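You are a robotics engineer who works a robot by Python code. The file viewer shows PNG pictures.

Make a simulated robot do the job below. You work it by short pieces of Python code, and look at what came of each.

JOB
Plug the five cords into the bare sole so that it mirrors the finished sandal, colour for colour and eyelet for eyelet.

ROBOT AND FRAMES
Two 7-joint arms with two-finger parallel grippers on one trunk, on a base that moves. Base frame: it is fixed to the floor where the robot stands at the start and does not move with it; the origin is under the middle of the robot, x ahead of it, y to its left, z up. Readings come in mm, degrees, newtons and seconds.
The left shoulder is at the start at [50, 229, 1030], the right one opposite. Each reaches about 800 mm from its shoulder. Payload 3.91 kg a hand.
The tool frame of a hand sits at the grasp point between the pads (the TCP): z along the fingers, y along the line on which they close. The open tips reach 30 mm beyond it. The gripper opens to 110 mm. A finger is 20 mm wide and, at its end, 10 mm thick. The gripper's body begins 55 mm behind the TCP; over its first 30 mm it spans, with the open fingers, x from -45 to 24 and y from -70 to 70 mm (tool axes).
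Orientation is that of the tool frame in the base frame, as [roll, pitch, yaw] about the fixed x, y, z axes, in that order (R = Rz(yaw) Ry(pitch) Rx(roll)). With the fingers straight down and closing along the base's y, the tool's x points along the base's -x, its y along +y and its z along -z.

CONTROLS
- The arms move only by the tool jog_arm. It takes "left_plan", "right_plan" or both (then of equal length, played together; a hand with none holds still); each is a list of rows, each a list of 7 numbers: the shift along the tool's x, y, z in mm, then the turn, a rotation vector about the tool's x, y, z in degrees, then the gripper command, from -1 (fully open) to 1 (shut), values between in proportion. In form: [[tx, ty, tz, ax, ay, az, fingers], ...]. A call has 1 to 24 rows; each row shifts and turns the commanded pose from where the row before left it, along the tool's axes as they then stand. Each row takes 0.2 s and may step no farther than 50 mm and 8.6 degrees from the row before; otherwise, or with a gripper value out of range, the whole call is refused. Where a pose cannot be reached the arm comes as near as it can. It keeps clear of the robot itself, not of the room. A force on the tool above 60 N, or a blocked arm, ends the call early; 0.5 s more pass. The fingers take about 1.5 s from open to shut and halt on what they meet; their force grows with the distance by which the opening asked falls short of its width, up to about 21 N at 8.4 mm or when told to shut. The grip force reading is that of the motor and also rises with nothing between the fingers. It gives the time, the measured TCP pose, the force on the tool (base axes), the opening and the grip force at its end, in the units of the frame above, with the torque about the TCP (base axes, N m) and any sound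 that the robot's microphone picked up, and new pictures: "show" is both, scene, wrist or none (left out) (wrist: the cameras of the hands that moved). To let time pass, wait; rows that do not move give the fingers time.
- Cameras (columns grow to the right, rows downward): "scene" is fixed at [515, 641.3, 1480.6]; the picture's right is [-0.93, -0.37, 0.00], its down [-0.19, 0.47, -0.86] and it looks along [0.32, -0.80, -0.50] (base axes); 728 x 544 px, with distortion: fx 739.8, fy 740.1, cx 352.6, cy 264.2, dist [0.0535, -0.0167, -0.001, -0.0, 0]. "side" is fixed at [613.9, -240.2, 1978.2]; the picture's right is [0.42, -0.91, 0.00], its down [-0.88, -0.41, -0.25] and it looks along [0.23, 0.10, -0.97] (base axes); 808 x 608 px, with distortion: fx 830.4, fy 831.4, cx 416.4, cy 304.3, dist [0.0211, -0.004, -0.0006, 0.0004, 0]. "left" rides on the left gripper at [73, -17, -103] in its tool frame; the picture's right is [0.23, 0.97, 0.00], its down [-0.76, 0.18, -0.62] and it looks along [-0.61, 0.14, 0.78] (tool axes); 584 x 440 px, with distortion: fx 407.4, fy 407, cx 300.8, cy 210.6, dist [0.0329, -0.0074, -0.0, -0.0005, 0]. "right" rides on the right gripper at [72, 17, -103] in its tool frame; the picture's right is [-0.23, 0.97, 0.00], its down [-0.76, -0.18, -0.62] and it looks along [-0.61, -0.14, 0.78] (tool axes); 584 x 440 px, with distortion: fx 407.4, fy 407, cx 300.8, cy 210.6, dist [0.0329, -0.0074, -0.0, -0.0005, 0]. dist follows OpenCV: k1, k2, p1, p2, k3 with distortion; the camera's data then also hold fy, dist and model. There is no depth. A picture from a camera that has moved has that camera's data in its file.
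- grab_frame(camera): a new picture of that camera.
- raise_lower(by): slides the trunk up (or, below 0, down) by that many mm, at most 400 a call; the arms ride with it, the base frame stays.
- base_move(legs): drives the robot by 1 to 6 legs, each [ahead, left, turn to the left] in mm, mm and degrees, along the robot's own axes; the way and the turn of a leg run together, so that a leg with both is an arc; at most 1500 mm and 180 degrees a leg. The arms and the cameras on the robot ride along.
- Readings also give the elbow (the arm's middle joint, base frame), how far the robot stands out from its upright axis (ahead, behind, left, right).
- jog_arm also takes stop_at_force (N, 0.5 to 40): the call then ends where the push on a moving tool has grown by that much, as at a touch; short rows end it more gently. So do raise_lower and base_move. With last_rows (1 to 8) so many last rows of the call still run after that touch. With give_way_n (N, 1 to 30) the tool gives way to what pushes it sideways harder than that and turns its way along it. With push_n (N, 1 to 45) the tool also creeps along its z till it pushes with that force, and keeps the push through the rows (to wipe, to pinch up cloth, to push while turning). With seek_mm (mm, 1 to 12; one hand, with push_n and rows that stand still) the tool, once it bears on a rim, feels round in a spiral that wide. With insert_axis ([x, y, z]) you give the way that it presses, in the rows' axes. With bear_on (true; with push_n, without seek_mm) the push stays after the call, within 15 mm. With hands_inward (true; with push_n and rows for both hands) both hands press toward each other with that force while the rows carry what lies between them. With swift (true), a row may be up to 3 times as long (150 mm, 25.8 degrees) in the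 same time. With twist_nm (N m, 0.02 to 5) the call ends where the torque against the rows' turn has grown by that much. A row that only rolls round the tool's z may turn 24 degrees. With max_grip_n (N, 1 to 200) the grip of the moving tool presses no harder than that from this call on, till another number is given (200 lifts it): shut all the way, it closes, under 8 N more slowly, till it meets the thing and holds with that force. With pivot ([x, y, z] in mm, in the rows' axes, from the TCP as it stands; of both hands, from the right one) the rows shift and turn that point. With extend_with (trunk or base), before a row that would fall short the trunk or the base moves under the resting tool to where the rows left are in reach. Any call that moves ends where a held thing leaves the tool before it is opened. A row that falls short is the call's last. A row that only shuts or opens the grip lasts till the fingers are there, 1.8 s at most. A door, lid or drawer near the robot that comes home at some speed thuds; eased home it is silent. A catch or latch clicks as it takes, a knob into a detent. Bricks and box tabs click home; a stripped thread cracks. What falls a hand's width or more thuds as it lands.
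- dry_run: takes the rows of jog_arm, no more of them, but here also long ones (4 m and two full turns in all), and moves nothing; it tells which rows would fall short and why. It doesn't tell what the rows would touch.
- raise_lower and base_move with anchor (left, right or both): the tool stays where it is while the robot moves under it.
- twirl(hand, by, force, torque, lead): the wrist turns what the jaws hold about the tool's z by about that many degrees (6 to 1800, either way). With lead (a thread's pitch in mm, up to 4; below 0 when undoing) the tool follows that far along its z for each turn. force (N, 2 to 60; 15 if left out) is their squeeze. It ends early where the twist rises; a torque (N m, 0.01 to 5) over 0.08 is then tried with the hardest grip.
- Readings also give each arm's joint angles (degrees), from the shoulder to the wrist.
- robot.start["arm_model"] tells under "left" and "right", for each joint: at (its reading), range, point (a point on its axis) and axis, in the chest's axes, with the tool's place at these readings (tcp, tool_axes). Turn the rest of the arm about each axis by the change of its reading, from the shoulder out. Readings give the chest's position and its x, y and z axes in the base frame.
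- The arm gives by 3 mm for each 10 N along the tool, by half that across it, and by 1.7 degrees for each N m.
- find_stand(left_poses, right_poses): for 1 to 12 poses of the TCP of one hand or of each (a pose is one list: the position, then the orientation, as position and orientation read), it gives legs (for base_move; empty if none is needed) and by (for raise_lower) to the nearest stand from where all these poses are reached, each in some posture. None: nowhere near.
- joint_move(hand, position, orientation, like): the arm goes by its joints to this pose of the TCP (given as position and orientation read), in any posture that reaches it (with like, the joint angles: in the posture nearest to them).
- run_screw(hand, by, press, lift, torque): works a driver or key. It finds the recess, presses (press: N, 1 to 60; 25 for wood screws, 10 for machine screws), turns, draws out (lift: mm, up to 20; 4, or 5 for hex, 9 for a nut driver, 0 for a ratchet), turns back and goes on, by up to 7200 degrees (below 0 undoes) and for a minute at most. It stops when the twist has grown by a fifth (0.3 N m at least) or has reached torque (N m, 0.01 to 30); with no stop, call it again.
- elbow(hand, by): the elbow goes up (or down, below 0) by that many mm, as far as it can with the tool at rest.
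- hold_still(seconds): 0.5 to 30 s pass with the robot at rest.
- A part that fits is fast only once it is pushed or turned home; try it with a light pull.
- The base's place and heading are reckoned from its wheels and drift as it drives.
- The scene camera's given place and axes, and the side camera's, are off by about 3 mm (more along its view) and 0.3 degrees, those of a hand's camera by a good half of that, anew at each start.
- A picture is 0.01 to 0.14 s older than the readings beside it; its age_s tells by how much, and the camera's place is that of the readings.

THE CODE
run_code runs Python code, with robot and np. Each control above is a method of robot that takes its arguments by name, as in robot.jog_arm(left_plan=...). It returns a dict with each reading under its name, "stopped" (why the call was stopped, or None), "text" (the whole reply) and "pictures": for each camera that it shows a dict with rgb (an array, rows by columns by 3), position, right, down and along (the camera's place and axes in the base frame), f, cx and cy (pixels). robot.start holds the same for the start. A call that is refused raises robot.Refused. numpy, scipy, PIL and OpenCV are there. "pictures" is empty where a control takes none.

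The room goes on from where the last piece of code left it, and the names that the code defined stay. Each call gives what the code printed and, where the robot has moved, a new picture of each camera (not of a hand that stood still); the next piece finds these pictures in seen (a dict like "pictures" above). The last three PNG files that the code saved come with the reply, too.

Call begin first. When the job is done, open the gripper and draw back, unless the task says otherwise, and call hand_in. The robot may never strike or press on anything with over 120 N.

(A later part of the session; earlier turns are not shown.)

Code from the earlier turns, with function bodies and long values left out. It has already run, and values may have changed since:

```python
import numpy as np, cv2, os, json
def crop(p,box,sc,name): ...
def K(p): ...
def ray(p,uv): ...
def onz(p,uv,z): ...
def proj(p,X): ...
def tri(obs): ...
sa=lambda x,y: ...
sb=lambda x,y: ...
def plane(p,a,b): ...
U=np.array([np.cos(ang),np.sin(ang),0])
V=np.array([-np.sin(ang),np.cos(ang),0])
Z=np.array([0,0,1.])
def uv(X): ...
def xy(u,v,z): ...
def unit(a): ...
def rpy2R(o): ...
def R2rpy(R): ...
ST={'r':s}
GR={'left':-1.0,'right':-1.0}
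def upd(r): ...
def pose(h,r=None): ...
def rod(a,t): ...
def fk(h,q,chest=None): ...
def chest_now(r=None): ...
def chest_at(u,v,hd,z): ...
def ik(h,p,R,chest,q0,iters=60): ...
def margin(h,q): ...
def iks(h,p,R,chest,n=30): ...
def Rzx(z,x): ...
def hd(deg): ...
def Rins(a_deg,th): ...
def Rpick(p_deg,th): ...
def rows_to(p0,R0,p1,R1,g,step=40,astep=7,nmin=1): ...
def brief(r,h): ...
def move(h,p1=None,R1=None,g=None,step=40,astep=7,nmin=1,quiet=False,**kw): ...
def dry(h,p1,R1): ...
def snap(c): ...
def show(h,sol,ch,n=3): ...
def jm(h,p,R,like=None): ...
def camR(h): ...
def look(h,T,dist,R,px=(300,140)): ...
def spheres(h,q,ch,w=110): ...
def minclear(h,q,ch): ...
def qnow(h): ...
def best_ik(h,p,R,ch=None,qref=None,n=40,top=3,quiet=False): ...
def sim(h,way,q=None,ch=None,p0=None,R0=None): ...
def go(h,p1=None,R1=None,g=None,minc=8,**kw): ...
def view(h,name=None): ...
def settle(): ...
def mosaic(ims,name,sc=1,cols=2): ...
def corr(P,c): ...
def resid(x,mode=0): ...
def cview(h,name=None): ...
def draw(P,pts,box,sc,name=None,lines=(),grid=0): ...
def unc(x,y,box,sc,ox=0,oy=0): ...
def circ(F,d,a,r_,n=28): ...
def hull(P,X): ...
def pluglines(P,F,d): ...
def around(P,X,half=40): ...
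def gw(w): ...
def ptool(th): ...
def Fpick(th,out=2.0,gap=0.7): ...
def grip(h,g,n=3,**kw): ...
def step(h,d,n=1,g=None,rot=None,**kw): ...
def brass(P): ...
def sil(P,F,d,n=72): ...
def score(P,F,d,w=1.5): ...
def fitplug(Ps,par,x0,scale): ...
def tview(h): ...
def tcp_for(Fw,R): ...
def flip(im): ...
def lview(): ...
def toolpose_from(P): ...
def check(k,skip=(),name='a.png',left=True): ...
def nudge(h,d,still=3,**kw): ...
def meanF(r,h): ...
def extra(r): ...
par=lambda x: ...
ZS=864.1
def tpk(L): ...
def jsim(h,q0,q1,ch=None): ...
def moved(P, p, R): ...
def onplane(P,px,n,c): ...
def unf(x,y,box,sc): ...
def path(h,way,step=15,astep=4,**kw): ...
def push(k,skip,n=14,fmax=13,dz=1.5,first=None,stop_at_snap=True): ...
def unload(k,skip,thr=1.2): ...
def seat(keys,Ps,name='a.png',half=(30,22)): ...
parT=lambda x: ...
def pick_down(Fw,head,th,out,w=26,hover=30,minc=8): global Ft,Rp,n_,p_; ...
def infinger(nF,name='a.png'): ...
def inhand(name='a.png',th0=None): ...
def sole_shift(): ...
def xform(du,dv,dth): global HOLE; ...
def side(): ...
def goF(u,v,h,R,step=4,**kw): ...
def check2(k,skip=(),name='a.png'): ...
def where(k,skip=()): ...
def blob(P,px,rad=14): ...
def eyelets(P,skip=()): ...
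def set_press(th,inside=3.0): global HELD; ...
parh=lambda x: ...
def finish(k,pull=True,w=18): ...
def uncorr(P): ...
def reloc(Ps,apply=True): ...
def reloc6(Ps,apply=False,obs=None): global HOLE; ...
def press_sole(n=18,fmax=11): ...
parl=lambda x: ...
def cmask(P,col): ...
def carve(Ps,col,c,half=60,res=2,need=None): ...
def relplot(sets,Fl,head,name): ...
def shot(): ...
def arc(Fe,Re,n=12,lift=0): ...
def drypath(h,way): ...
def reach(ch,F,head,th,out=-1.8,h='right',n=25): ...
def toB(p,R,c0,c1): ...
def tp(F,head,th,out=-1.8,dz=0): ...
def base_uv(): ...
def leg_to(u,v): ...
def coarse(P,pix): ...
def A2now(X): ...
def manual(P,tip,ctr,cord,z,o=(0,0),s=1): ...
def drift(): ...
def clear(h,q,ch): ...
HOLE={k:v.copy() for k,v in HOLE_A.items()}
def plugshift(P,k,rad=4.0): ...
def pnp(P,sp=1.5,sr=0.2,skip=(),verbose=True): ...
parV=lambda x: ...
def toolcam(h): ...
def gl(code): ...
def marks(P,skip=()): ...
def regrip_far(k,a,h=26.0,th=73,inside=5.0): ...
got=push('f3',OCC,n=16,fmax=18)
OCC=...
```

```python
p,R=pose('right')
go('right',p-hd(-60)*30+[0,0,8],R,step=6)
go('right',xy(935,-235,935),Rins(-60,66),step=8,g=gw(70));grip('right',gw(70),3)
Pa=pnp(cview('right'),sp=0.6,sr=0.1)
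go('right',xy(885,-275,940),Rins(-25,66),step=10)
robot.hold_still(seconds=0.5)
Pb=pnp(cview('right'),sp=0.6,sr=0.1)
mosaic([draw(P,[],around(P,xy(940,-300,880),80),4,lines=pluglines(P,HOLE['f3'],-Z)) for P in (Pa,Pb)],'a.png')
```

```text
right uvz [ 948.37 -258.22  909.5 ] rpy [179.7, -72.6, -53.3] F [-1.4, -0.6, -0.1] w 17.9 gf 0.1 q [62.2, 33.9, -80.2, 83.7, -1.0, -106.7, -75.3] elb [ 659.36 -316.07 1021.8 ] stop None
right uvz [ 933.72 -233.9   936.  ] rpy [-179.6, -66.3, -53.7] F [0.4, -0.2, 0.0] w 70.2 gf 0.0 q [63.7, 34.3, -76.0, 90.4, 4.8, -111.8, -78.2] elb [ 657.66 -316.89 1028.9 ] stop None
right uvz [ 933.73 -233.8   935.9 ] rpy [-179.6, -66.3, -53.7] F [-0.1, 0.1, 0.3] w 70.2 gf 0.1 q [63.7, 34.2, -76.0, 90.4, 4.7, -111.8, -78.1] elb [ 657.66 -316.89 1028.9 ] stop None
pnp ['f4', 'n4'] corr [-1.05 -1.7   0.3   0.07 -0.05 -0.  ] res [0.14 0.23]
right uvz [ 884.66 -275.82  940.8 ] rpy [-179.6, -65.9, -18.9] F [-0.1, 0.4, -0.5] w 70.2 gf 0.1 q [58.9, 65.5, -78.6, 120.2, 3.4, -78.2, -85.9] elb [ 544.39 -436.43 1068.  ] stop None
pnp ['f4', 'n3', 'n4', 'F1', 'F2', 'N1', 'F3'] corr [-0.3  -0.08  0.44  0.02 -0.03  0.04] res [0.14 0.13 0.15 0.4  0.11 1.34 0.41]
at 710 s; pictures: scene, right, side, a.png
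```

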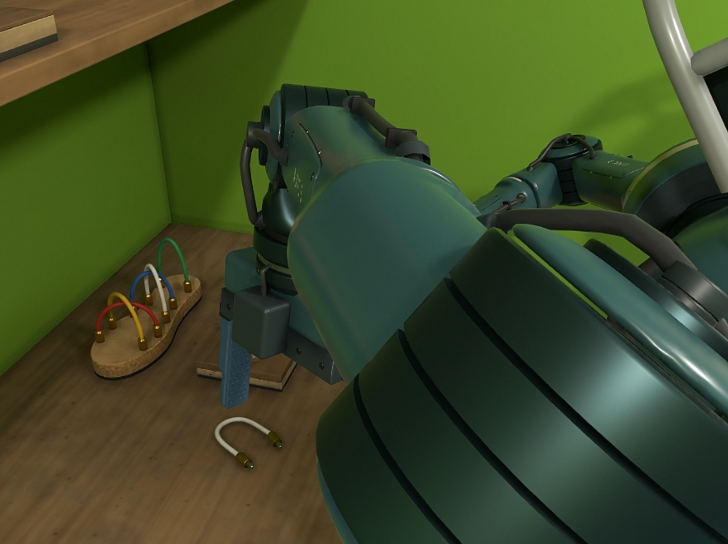

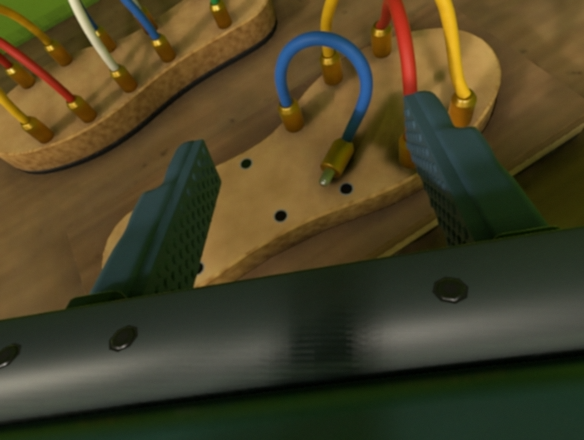

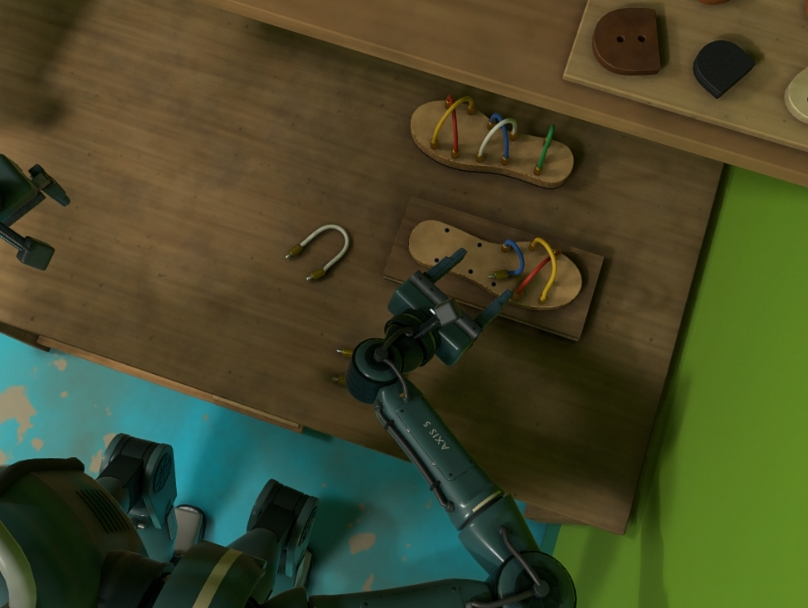

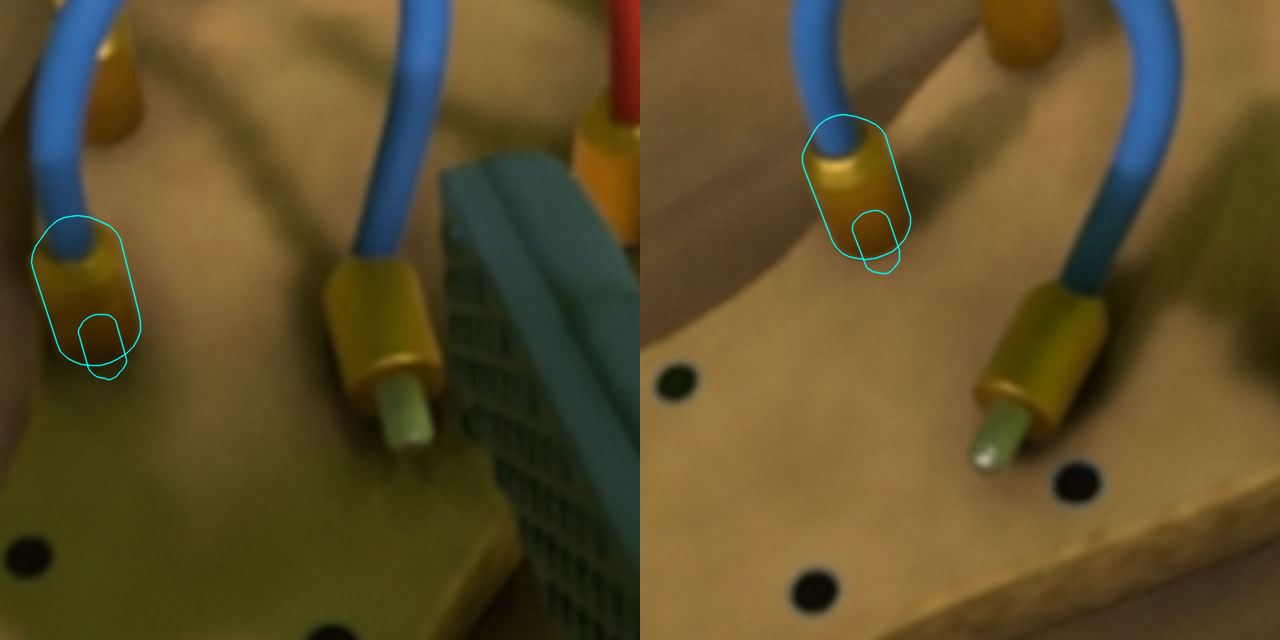

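```python
par5=lambda x:(xy(x[0],x[1],x[3]),np.cos(np.radians(x[4]))*hd(x[2])-np.sin(np.radians(x[4]))*Z)
c0=onz(Pb,(337,159),ZS+6);t0=onz(Pb,(325,182),ZS+6);h0=np.degrees(np.arctan2((t0-c0)@V,(t0-c0)@U));F0=uv(c0+9*hd(h0));print(F0,h0)
x,sc_=fitplug([Pa,Pb],par5,[F0[0],F0[1],h0,ZS+6,0],[0.5,0.5,2,0.5,2]);print(x,sc_)
xl,sc_=fitplug([Pa,Pb],lambda y:parl([y[0],y[1],y[2],ZS+5.9]),[x[0],x[1],x[2]],[0.5,0.5,2]);print(xl,sc_)
Fl=xy(xl[0],xl[1],ZS+5.9);head=xl[2];a=hd(head)
mosaic([draw(P,[],around(P,Fl,35),9,lines=pluglines(P,Fl,a)) for P in (Pa,Pb)],'a.png')
Sd=side()
Xc=carve([Pa,Pb,Sd],'blue',Fl,need=3);print(len(Xc))
Xr=carve([Pa,Pb,Sd],'red',Fl,need=3)
relplot([(Xc,(0,0,255)),(Xr,(255,0,0))],Fl,head,'b.png')
```

```text
[ 929.73 -299.35  870.1 ] 122.35230107920252
[ 930.85 -300.55  124.81  871.63  -12.76] 45.001361888255005
[ 930.25 -299.22  122.93] 42.39490200226764
198
at 710 s; pictures: a.png, b.png
```

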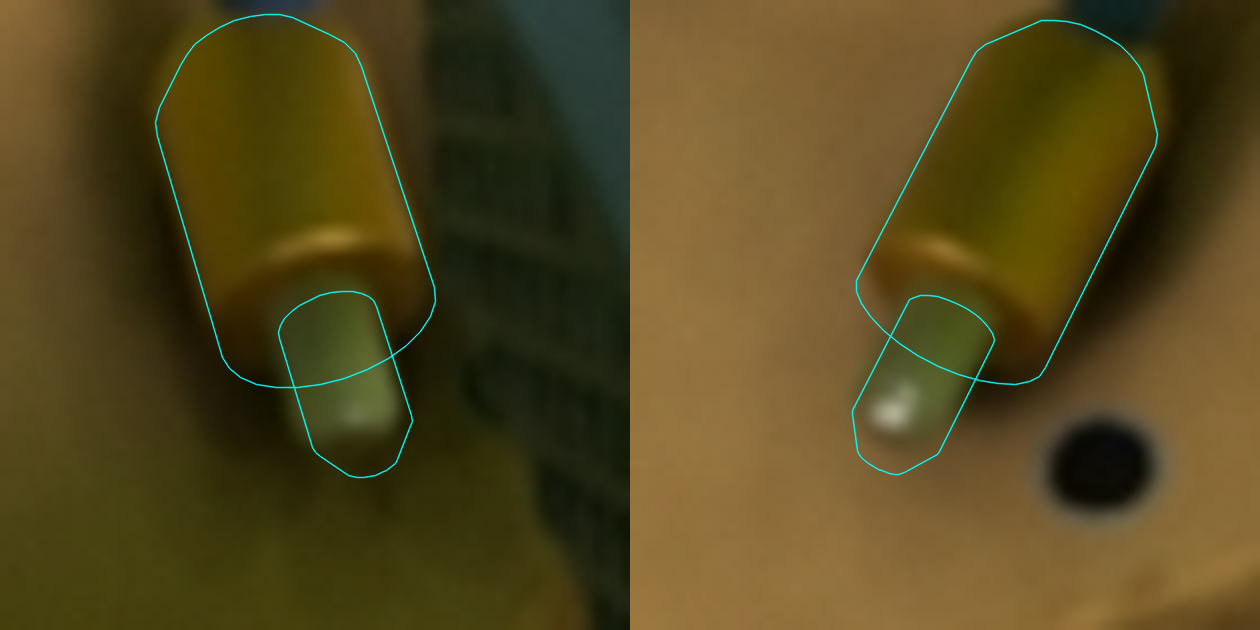

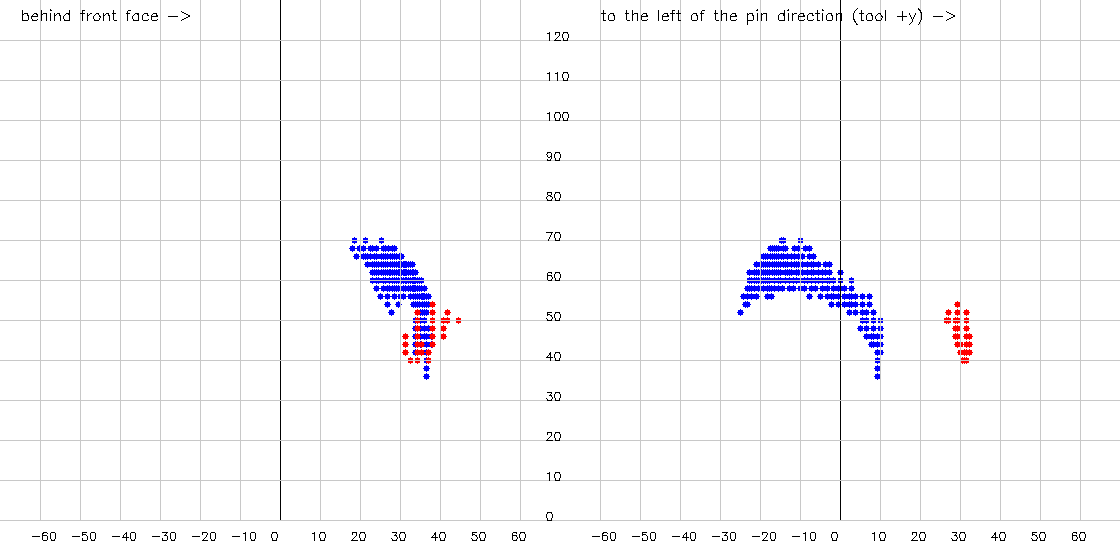

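```python
RL=Rpick(-85,42);pL=xy(910,-120,930)
wayL=[(xy(790,170,1100),Rpick(-10,75)),(xy(830,90,1060),Rpick(-70,55)),(xy(900,-40,980),RL),(pL,RL)]
for i in range(1,len(wayL)+1):
    s_=sim('left',wayL[:i]);print(s_,uv(fk('left',s_[0],chest_now())[2][3]).round(0))
print(drypath('left',wayL))
th=84;p_,n_=ptool(th);Ft=Fpick(th,2.0);Rp=Rpick(head,th);pp=Fl-Rp@Ft
wayR=[(xy(880,-270,985),Rins(-35,50)),(pp+30*a+[0,0,85],Rp),(pp+30*a+[0,0,5],Rp),(pp,Rp)]
for i in range(1,len(wayR)+1):
    s_=sim('right',wayR[:i]);print(s_,uv(fk('right',s_[0],chest_now())[2][3]).round(0))
print(drypath('right',wayR))
qP=s_[0];R4=Rins(0,84);s_=sim('right',[(HOLE['n4']+[0,0,35]-R4@Ft,R4),(HOLE['n4']+[0,0,5]-R4@Ft,R4)],q=qP,p0=pp,R0=Rp);print(s_,uv(fk('right',s_[0],chest_now())[2][3]).round(0))
```

```text
(array([ 128.51,   33.33, -107.98,  110.16,  108.15,  -76.74,   61.29]), np.float64(0.28989964211660696), np.float64(28.28824599701983), (148, 'shelf', 'wrist')) [ 619.  452. 1303.]
(array([107.4 ,  35.19, -97.84, 104.23, 106.47, -53.86,  -3.78]), np.float64(0.28989964211660696), np.float64(28.28824599701983), (120, 'shelf', 'wrist')) [ 657.  461. 1217.]
(array([ 86.03,  12.09, -90.03,  71.14, 114.12, -46.63, -38.4 ]), np.float64(0.28989964211660696), np.float64(28.28824599701983), (117, 'shelf', 'wrist')) [ 712.  345. 1119.]
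(array([ 80.45,  -4.75, -90.36,  50.85, 113.97, -45.05, -44.63]), np.float64(0.28989964211660696), np.float64(18.254027639399997), (101, 'table', 'cam')) [ 710.  254. 1089.]
every row is in reach
(array([ 68.33,  61.01, -70.78, 118.  ,  30.75, -93.77, -93.2 ]), np.float64(0.008041641865797741), np.float64(21.230802003094198), (67, 'wall', 'elbow')) [ 577. -423. 1085.]
(array([  76.44,   44.27,  -57.99,   64.34,   76.95, -107.16, -105.54]), np.float64(0.013911958630127567), np.float64(7.838282222662329), (67, 'wall', 'elbow')) [ 648. -364. 1096.]
(array([  68.43,   44.23,  -59.44,   63.7 ,   75.28,  -98.07, -107.01]), np.float64(0.013911958630127567), np.float64(7.838282222662329), (30, 'arch', 'body')) [ 640. -364. 1064.]
(array([  70.53,   41.79,  -60.1 ,   53.7 ,   74.03,  -96.87, -114.12]), np.float64(0.013911958630127567), np.float64(7.838282222662329), (14, 'arch', 'body')) [ 650. -353. 1069.]
every row is in reach
(array([ 31.54,  66.56, -65.55, 107.23, -45.04, -44.18, -64.57]), np.float64(0.020297628536235793), np.float64(21.38308349978867), (17, 'arch', 'body')) [ 500. -439. 1025.]
at 710 s; pictures: scene, side
```

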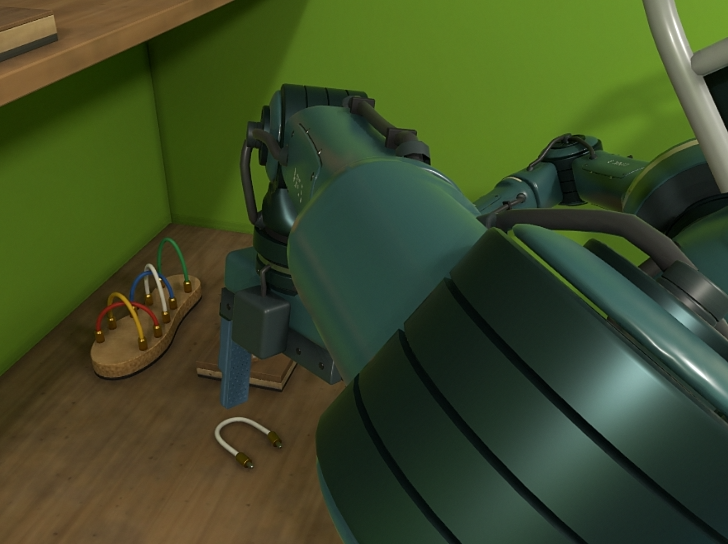

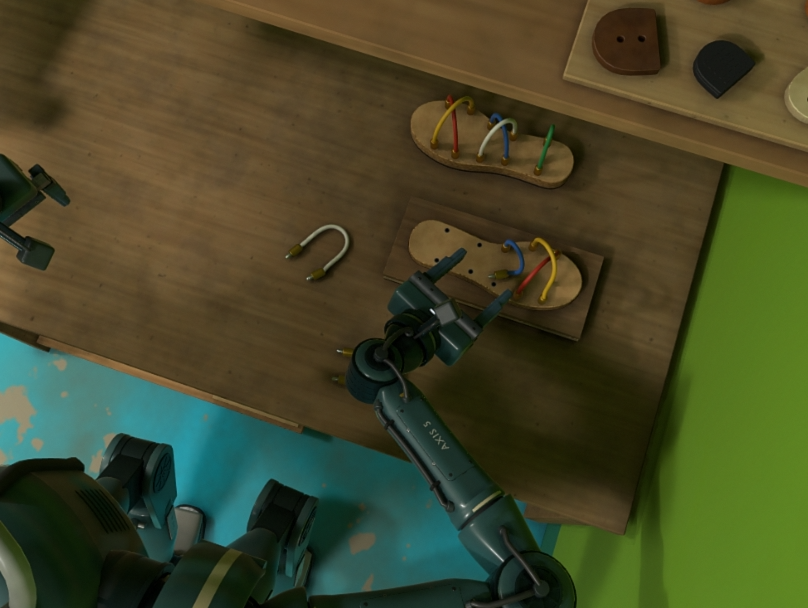

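```python
GR['right']=gw(24)
path('right',wayR[:2],step=15,astep=4)
path('left',wayL,step=25,astep=6)
robot.hold_still(seconds=0.5)
PLft=pnp(cview('left'),sp=1.5,sr=0.2,skip=OCC)
mosaic([flip(draw(PLft,[proj(PLft,X) for X in HOLE.values()],around(PLft,Fl+[0,0,25],80),6,lines=pluglines(PLft,Fl,a)))],'a.png',cols=1)
```

```text
right uvz [ 924.31 -286.48  979.5 ] rpy [179.7, 6.0, -50.8] F [-0.1, 0.2, 1.0] w 23.8 gf 0.0 q [76.3, 43.8, -58.1, 64.0, 76.7, -107.0, -105.3] elb [ 646.94 -364.08 1097.3 ] stop None
left uvz [ 910.11 -118.69  931.  ] rpy [179.9, 47.9, 101.2] F [0.3, 0.9, 0.2] w 110.2 gf 0.2 q [80.5, -4.5, -90.1, 51.0, 113.9, -45.5, -44.8] elb [ 711.6   253.78 1091.3 ] stop None
pnp ['f4', 'f5', 'n4', 'n5', 'N2'] corr [ 0.3  -0.18 -0.81 -0.02 -0.05  0.03] res [0.07 0.03 0.02 0.07 0.55]
at 722 s; pictures: scene, right, left, side, a.png
```

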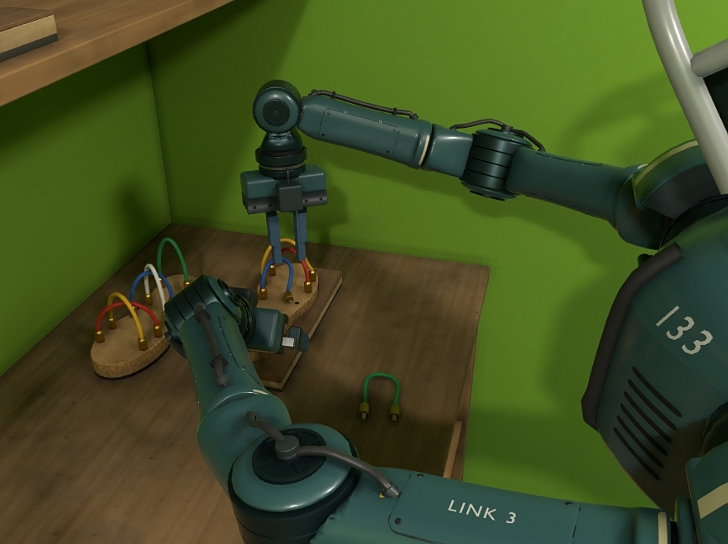

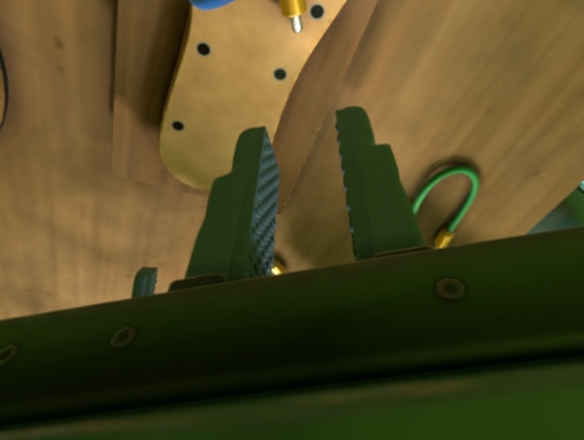

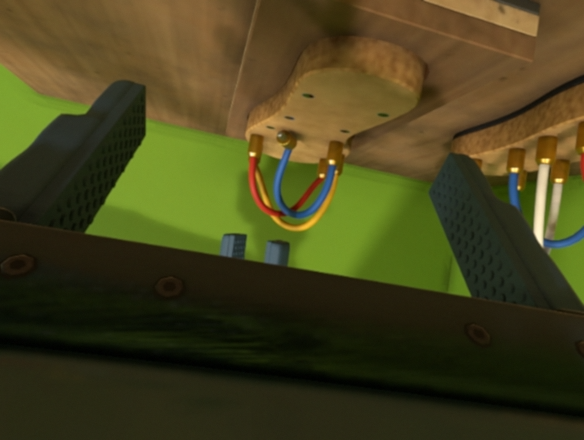

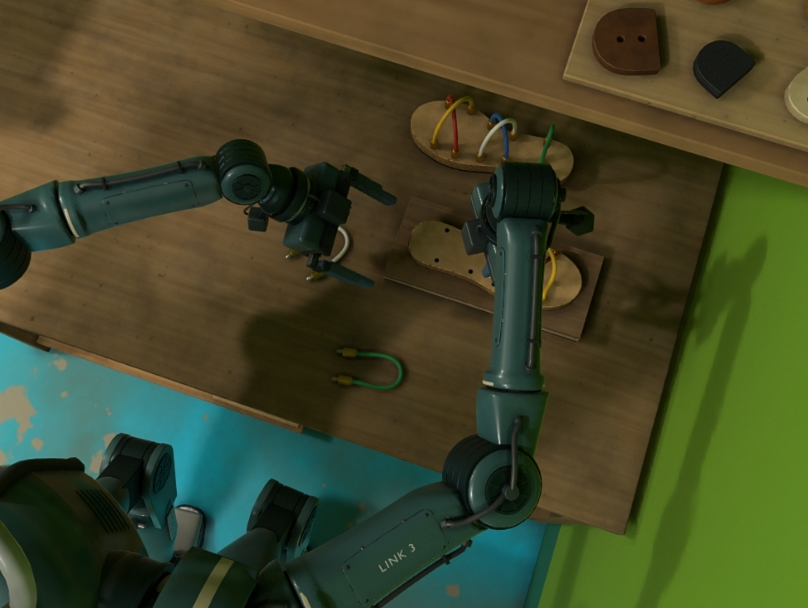

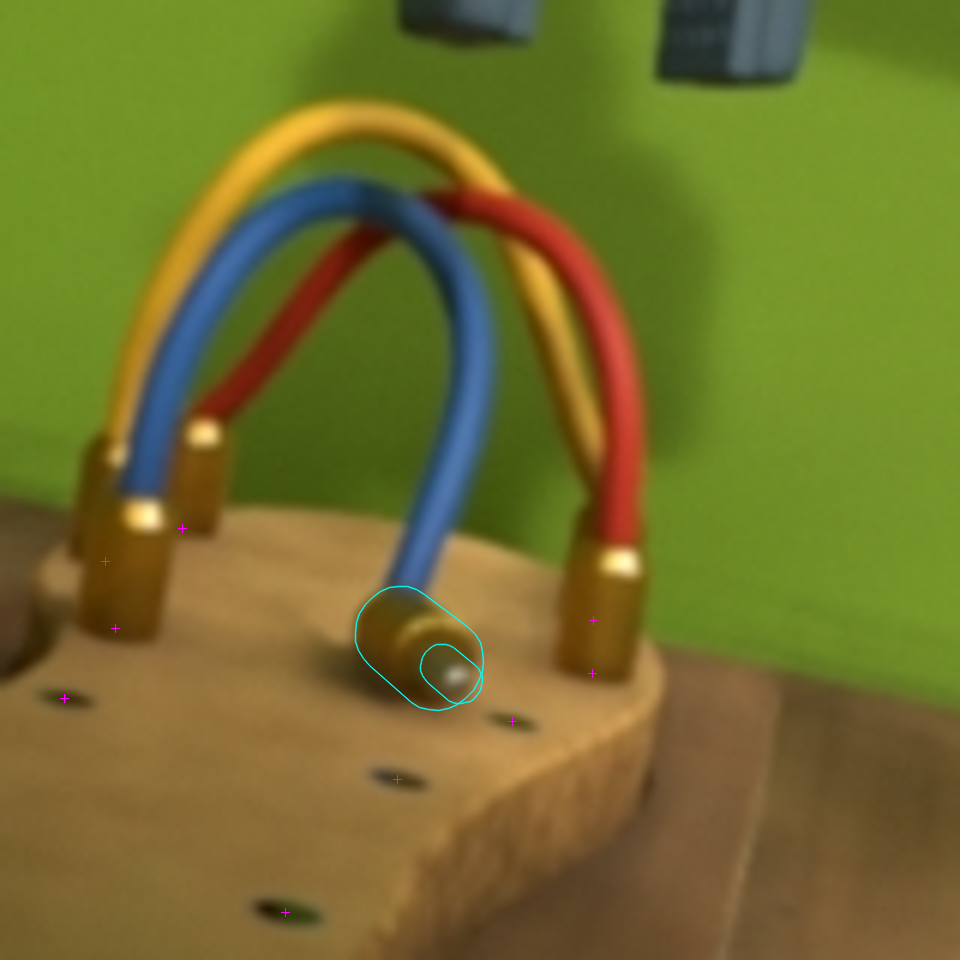

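```python
x,sc_=fitplug([Pa,Pb,PLft],lambda y:parl([y[0],y[1],y[2],ZS+5.9]),xl,[0.5,0.5,2]);print(x,sc_)
Fl=xy(x[0],x[1],ZS+5.9);head=x[2];a=hd(head);Rp=Rpick(head,th);pp=Fl-Rp@Ft
ims=[]
go('right',pp+26*a+[0,0,35],Rp,step=10);e=shot()
go('right',pp+24*a+[0,0,5],Rp,step=6);e=shot()
ims.append(flip(draw(lview(),[],around(PLft,Fl+[0,0,25],60),5.2,lines=pluglines(PLft,Fl,a))))
mosaic(ims,'a.png',cols=3)
```

```text
[ 930.48 -299.2   122.31] 38.69522832087432
right uvz [ 924.43 -289.01  931.3 ] rpy [179.9, 6.0, -51.2] F [0.0, 0.4, 0.2] w 23.8 gf 0.0 q [71.3, 44.2, -58.4, 63.7, 75.4, -101.8, -106.2] elb [ 642.43 -366.58 1075.6 ] stop None
F: axial -11.6 lateral -0.4 n 61.0 want 15.1 0 25.6 4 [0.05 0.4  0.2 ]
right uvz [ 923.97 -293.89  899.6 ] rpy [179.9, 6.0, -51.2] F [0.5, 0.1, -0.4] w 23.8 gf 0.0 q [68.4, 43.7, -58.7, 62.0, 74.4, -98.3, -107.7] elb [ 640.17 -360.79 1061.2 ] stop None
F: axial -7.6 lateral -1.1 n 29.4 want 15.1 0 25.6 2 [ 0.51  0.04 -0.4 ]
at 725 s; pictures: scene, right, side
```

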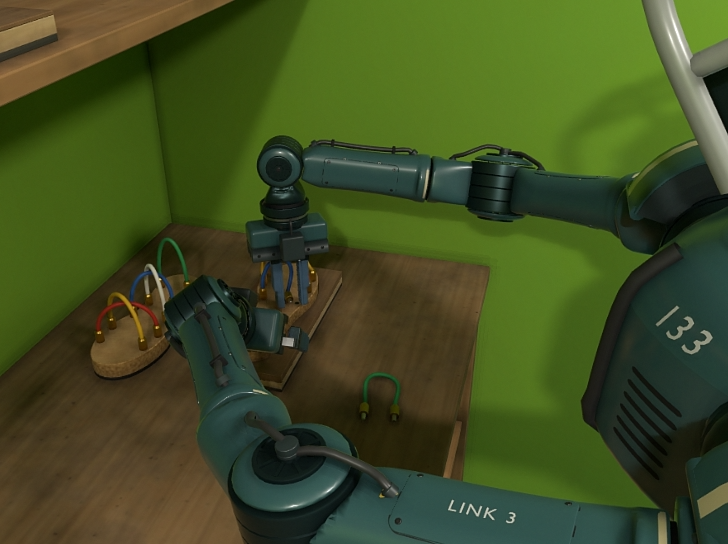

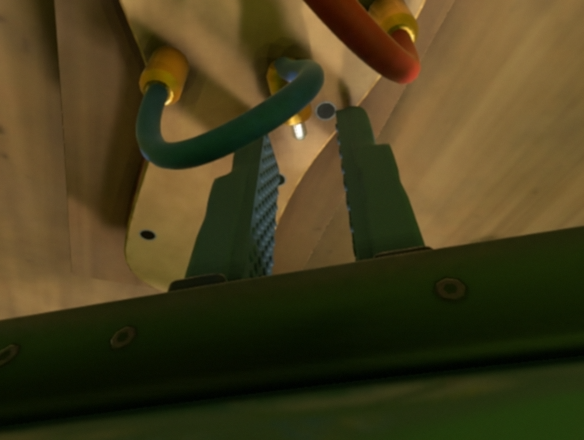

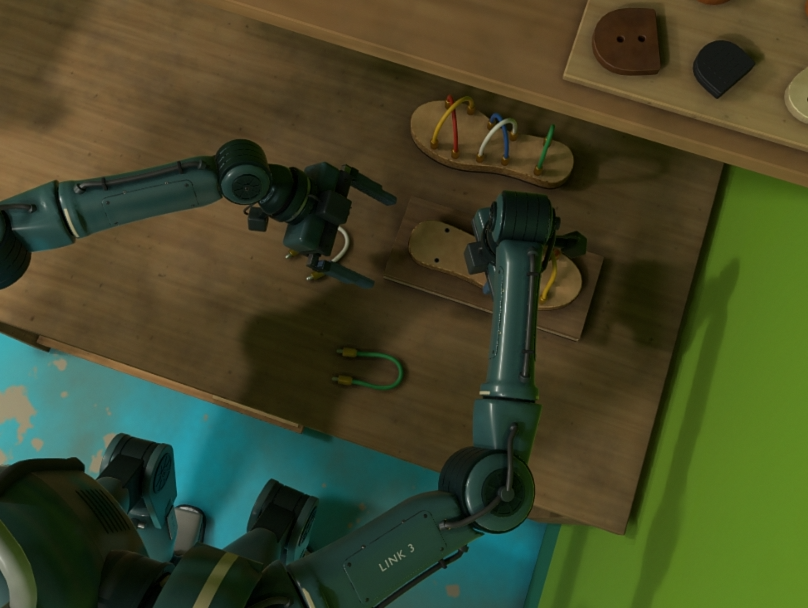

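```python
ims=[]
def toward(e,frac=1.0,dn=0.0):
    R=pose('right')[1];want=Ft+dn*n_
    d=R@(e-want);dh=d-Z*(d@Z);return dh*frac+Z*(d@Z)
d=toward(e,0.55,1.5);r=step('right',d,5);e=shot()
d=toward(e,1.0,0.5);r=step('right',d,5);robot.hold_still(seconds=0.5);e=shot()
ims.append(flip(draw(lview(),[],around(PLft,Fl+[0,0,25],60),5.2,lines=pluglines(PLft,Fl,a))))
mosaic(ims,'a.png',cols=2)
```

```text
right uvz [ 931.19 -301.15  898.3 ] rpy [179.9, 6.0, -51.2] F [-0.9, -0.4, 0.1] w 23.8 gf 0.1 q [69.3, 42.7, -58.9, 58.1, 73.8, -97.9, -110.6] elb [ 649.27 -357.8  1065.9 ] stop None
F: axial 4.0 lateral -0.6 n 28.1 want 15.1 0 25.6 3 [-0.94 -0.3   0.1 ]
right uvz [ 938.16 -310.7   894.9 ] rpy [179.9, 6.0, -51.2] F [-0.6, -0.1, -0.4] w 23.8 gf 0.0 q [70.1, 41.6, -59.1, 54.0, 73.2, -97.4, -113.2] elb [ 652.01 -353.18 1067.7 ] stop None
F: axial 14.3 lateral 0.6 n 25.6 want 15.1 0 25.6 3 [-0.61 -0.03 -0.4 ]
at 729 s; pictures: scene, right, side, a.png
```

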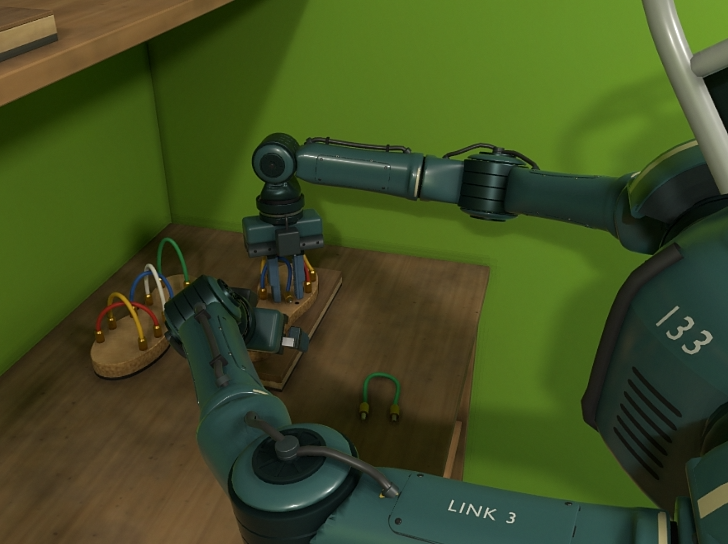

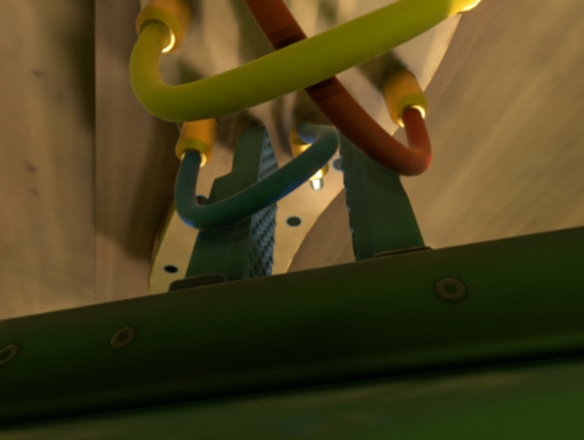

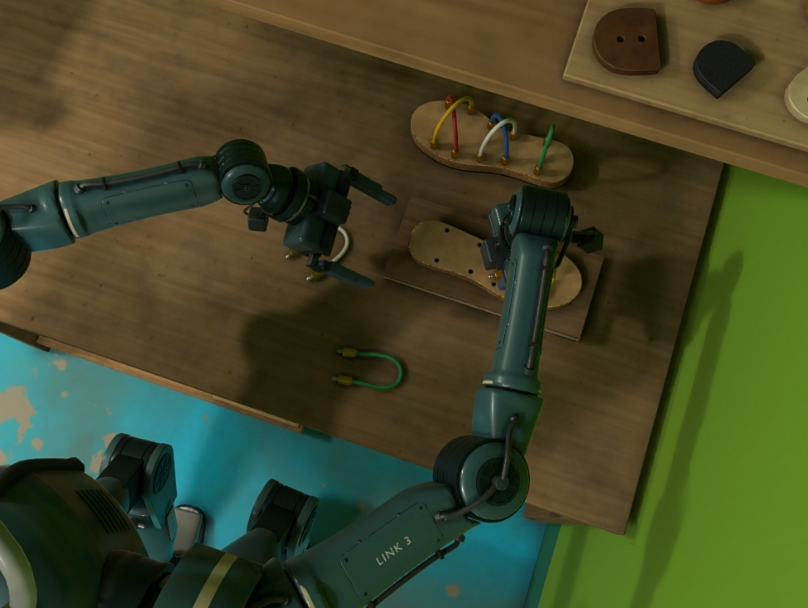

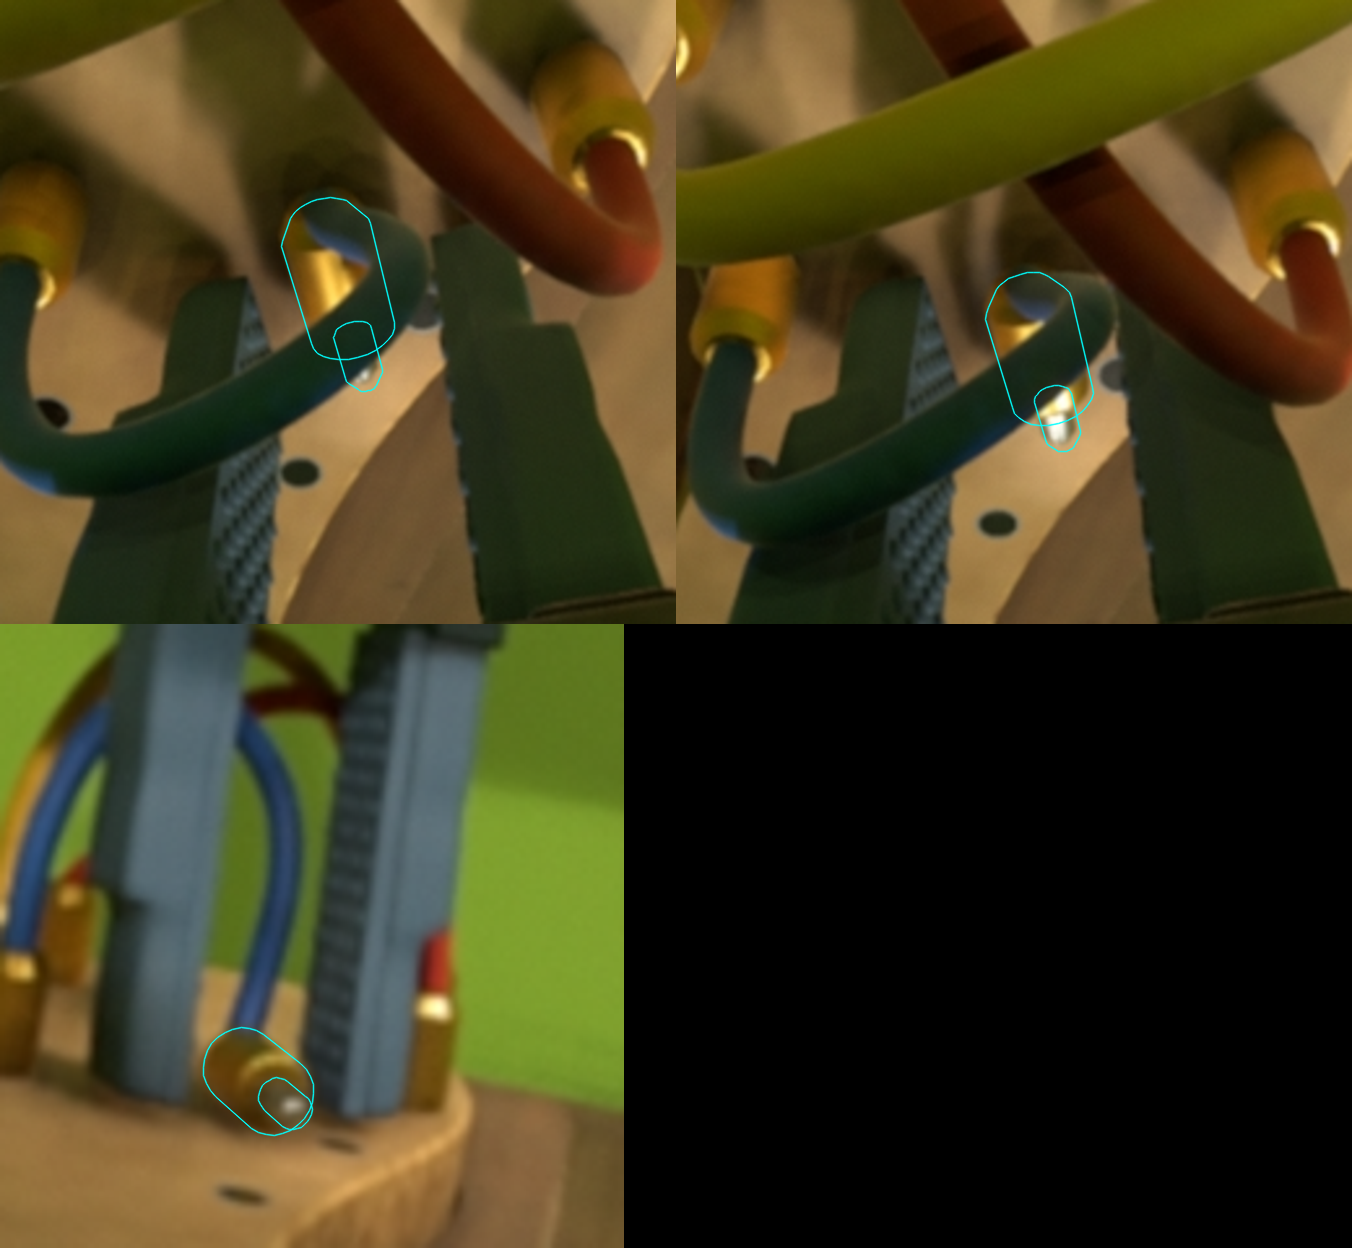

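```python
HELD={'F':14.3*p_+25.6*n_,'d':p_}
grip('right',1.0,4)
r=step('right',6*a+[0,0,12],5);robot.hold_still(seconds=0.5)
Pw,Ql,Qt,Pt=inhand()
```

```text
right uvz [ 938.08 -310.49  894.9 ] rpy [179.9, 6.0, -51.2] F [0.0, 0.3, -0.2] w 10.8 gf 21.3 q [70.1, 41.6, -59.1, 54.1, 73.2, -97.4, -113.2] elb [ 652.01 -353.18 1067.7 ] stop None
right uvz [ 932.78 -307.57  909.7 ] rpy [179.9, 6.0, -51.2] F [-1.0, -0.1, 0.4] w 10.8 gf 21.4 q [70.6, 42.4, -58.6, 56.8, 73.6, -99.1, -111.4] elb [ 649.95 -357.98 1068.  ] stop None
pnp ['f4', 'f5', 'N2', 'F3'] corr [-1.11 -0.65  0.21  0.06 -0.11  0.07] res [0.06 0.1  0.39 0.58]
pnp ['f4', 'f5', 'n3', 'n5'] corr [ 0.29 -0.04 -0.52  0.01 -0.02  0.03] res [0.12 0.06 0.28 0.11]
at 732 s; pictures: scene, right, side, a.png
```

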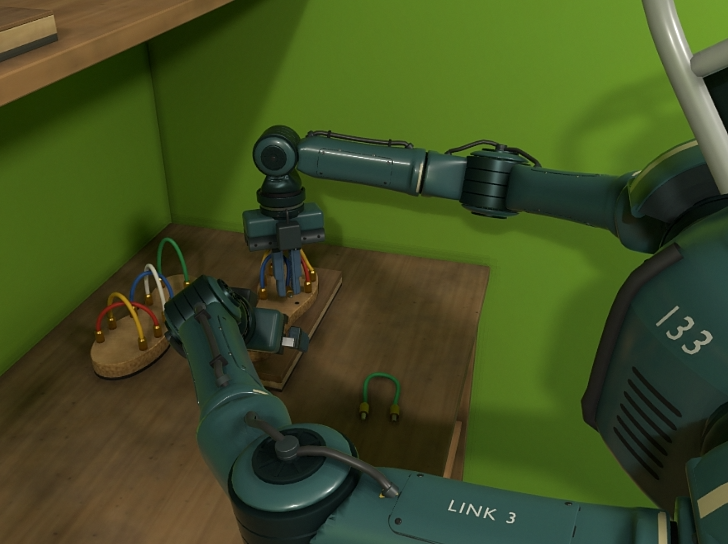

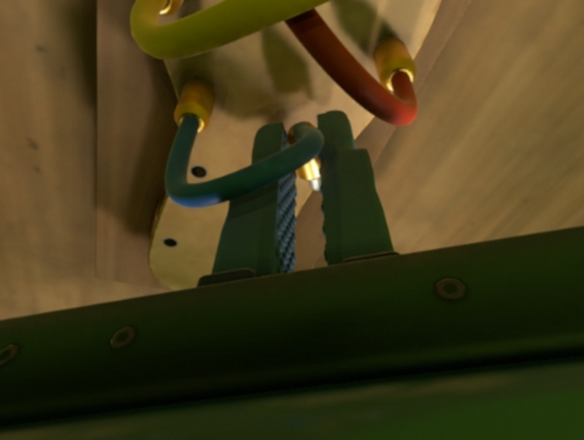

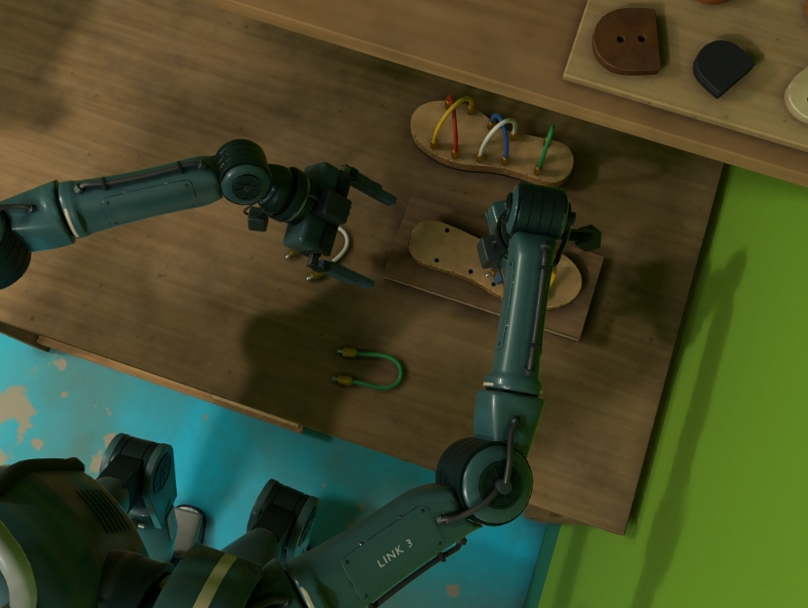

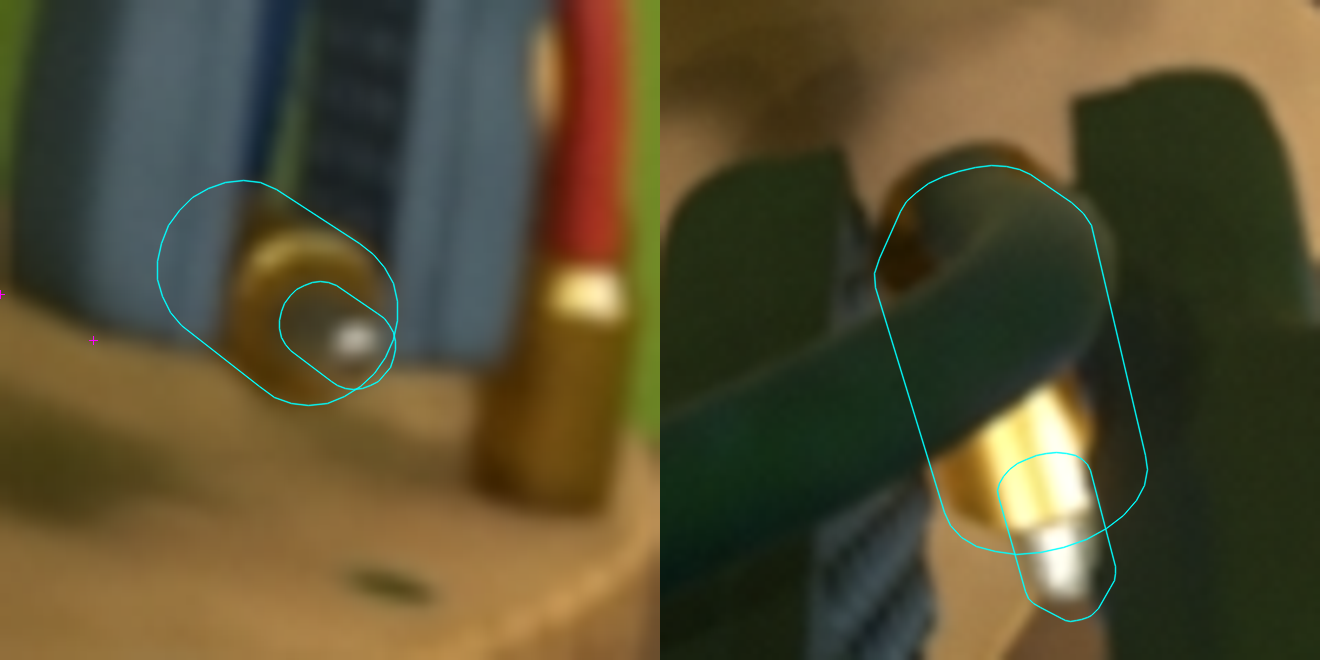

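```python
HELD={'F':13.5*p_+26.0*n_,'d':p_}
R4=Rins(-5,84)
way=arc(HOLE['n4']+[0,0,28],R4,n=14,lift=8)
print(sim('right',way),drypath('right',way))
s_=sim('right',way)
if s_[1]<1 and s_[3][0]>8:
    path('right',way,step=10,astep=3);robot.hold_still(seconds=0.5)
    Pw,Ql,Qt,Pt=inhand()
```

```text
(array([ 37.32,  66.83, -69.77, 111.44, -37.  , -52.23, -70.3 ]), np.float64(0.006057096239120359), np.float64(17.596627605608305), (30, 'arch', 'body')) every row is in reach
right uvz [ 903.89 -263.42  904.  ] rpy [-178.3, -84.0, -0.3] F [0.7, -0.1, 0.0] w 10.8 gf 20.9 q [37.8, 66.0, -70.3, 110.7, -37.0, -52.6, -70.2] elb [ 512.04 -436.87 1030.3 ] stop None
pnp ['f5', 'n3', 'n5', 'F1', 'F2', 'F3'] corr [ 0.02  0.14  0.67  0.01  0.03 -0.04] res [0.26 0.22 0.88 0.66 0.4  0.63]
pnp ['f5', 'n4', 'n5'] corr [ 0.16 -0.17 -0.27 -0.03  0.03 -0.01] res [0.04 0.27 0.24]
at 742 s; pictures: scene, right, side, a.png
```

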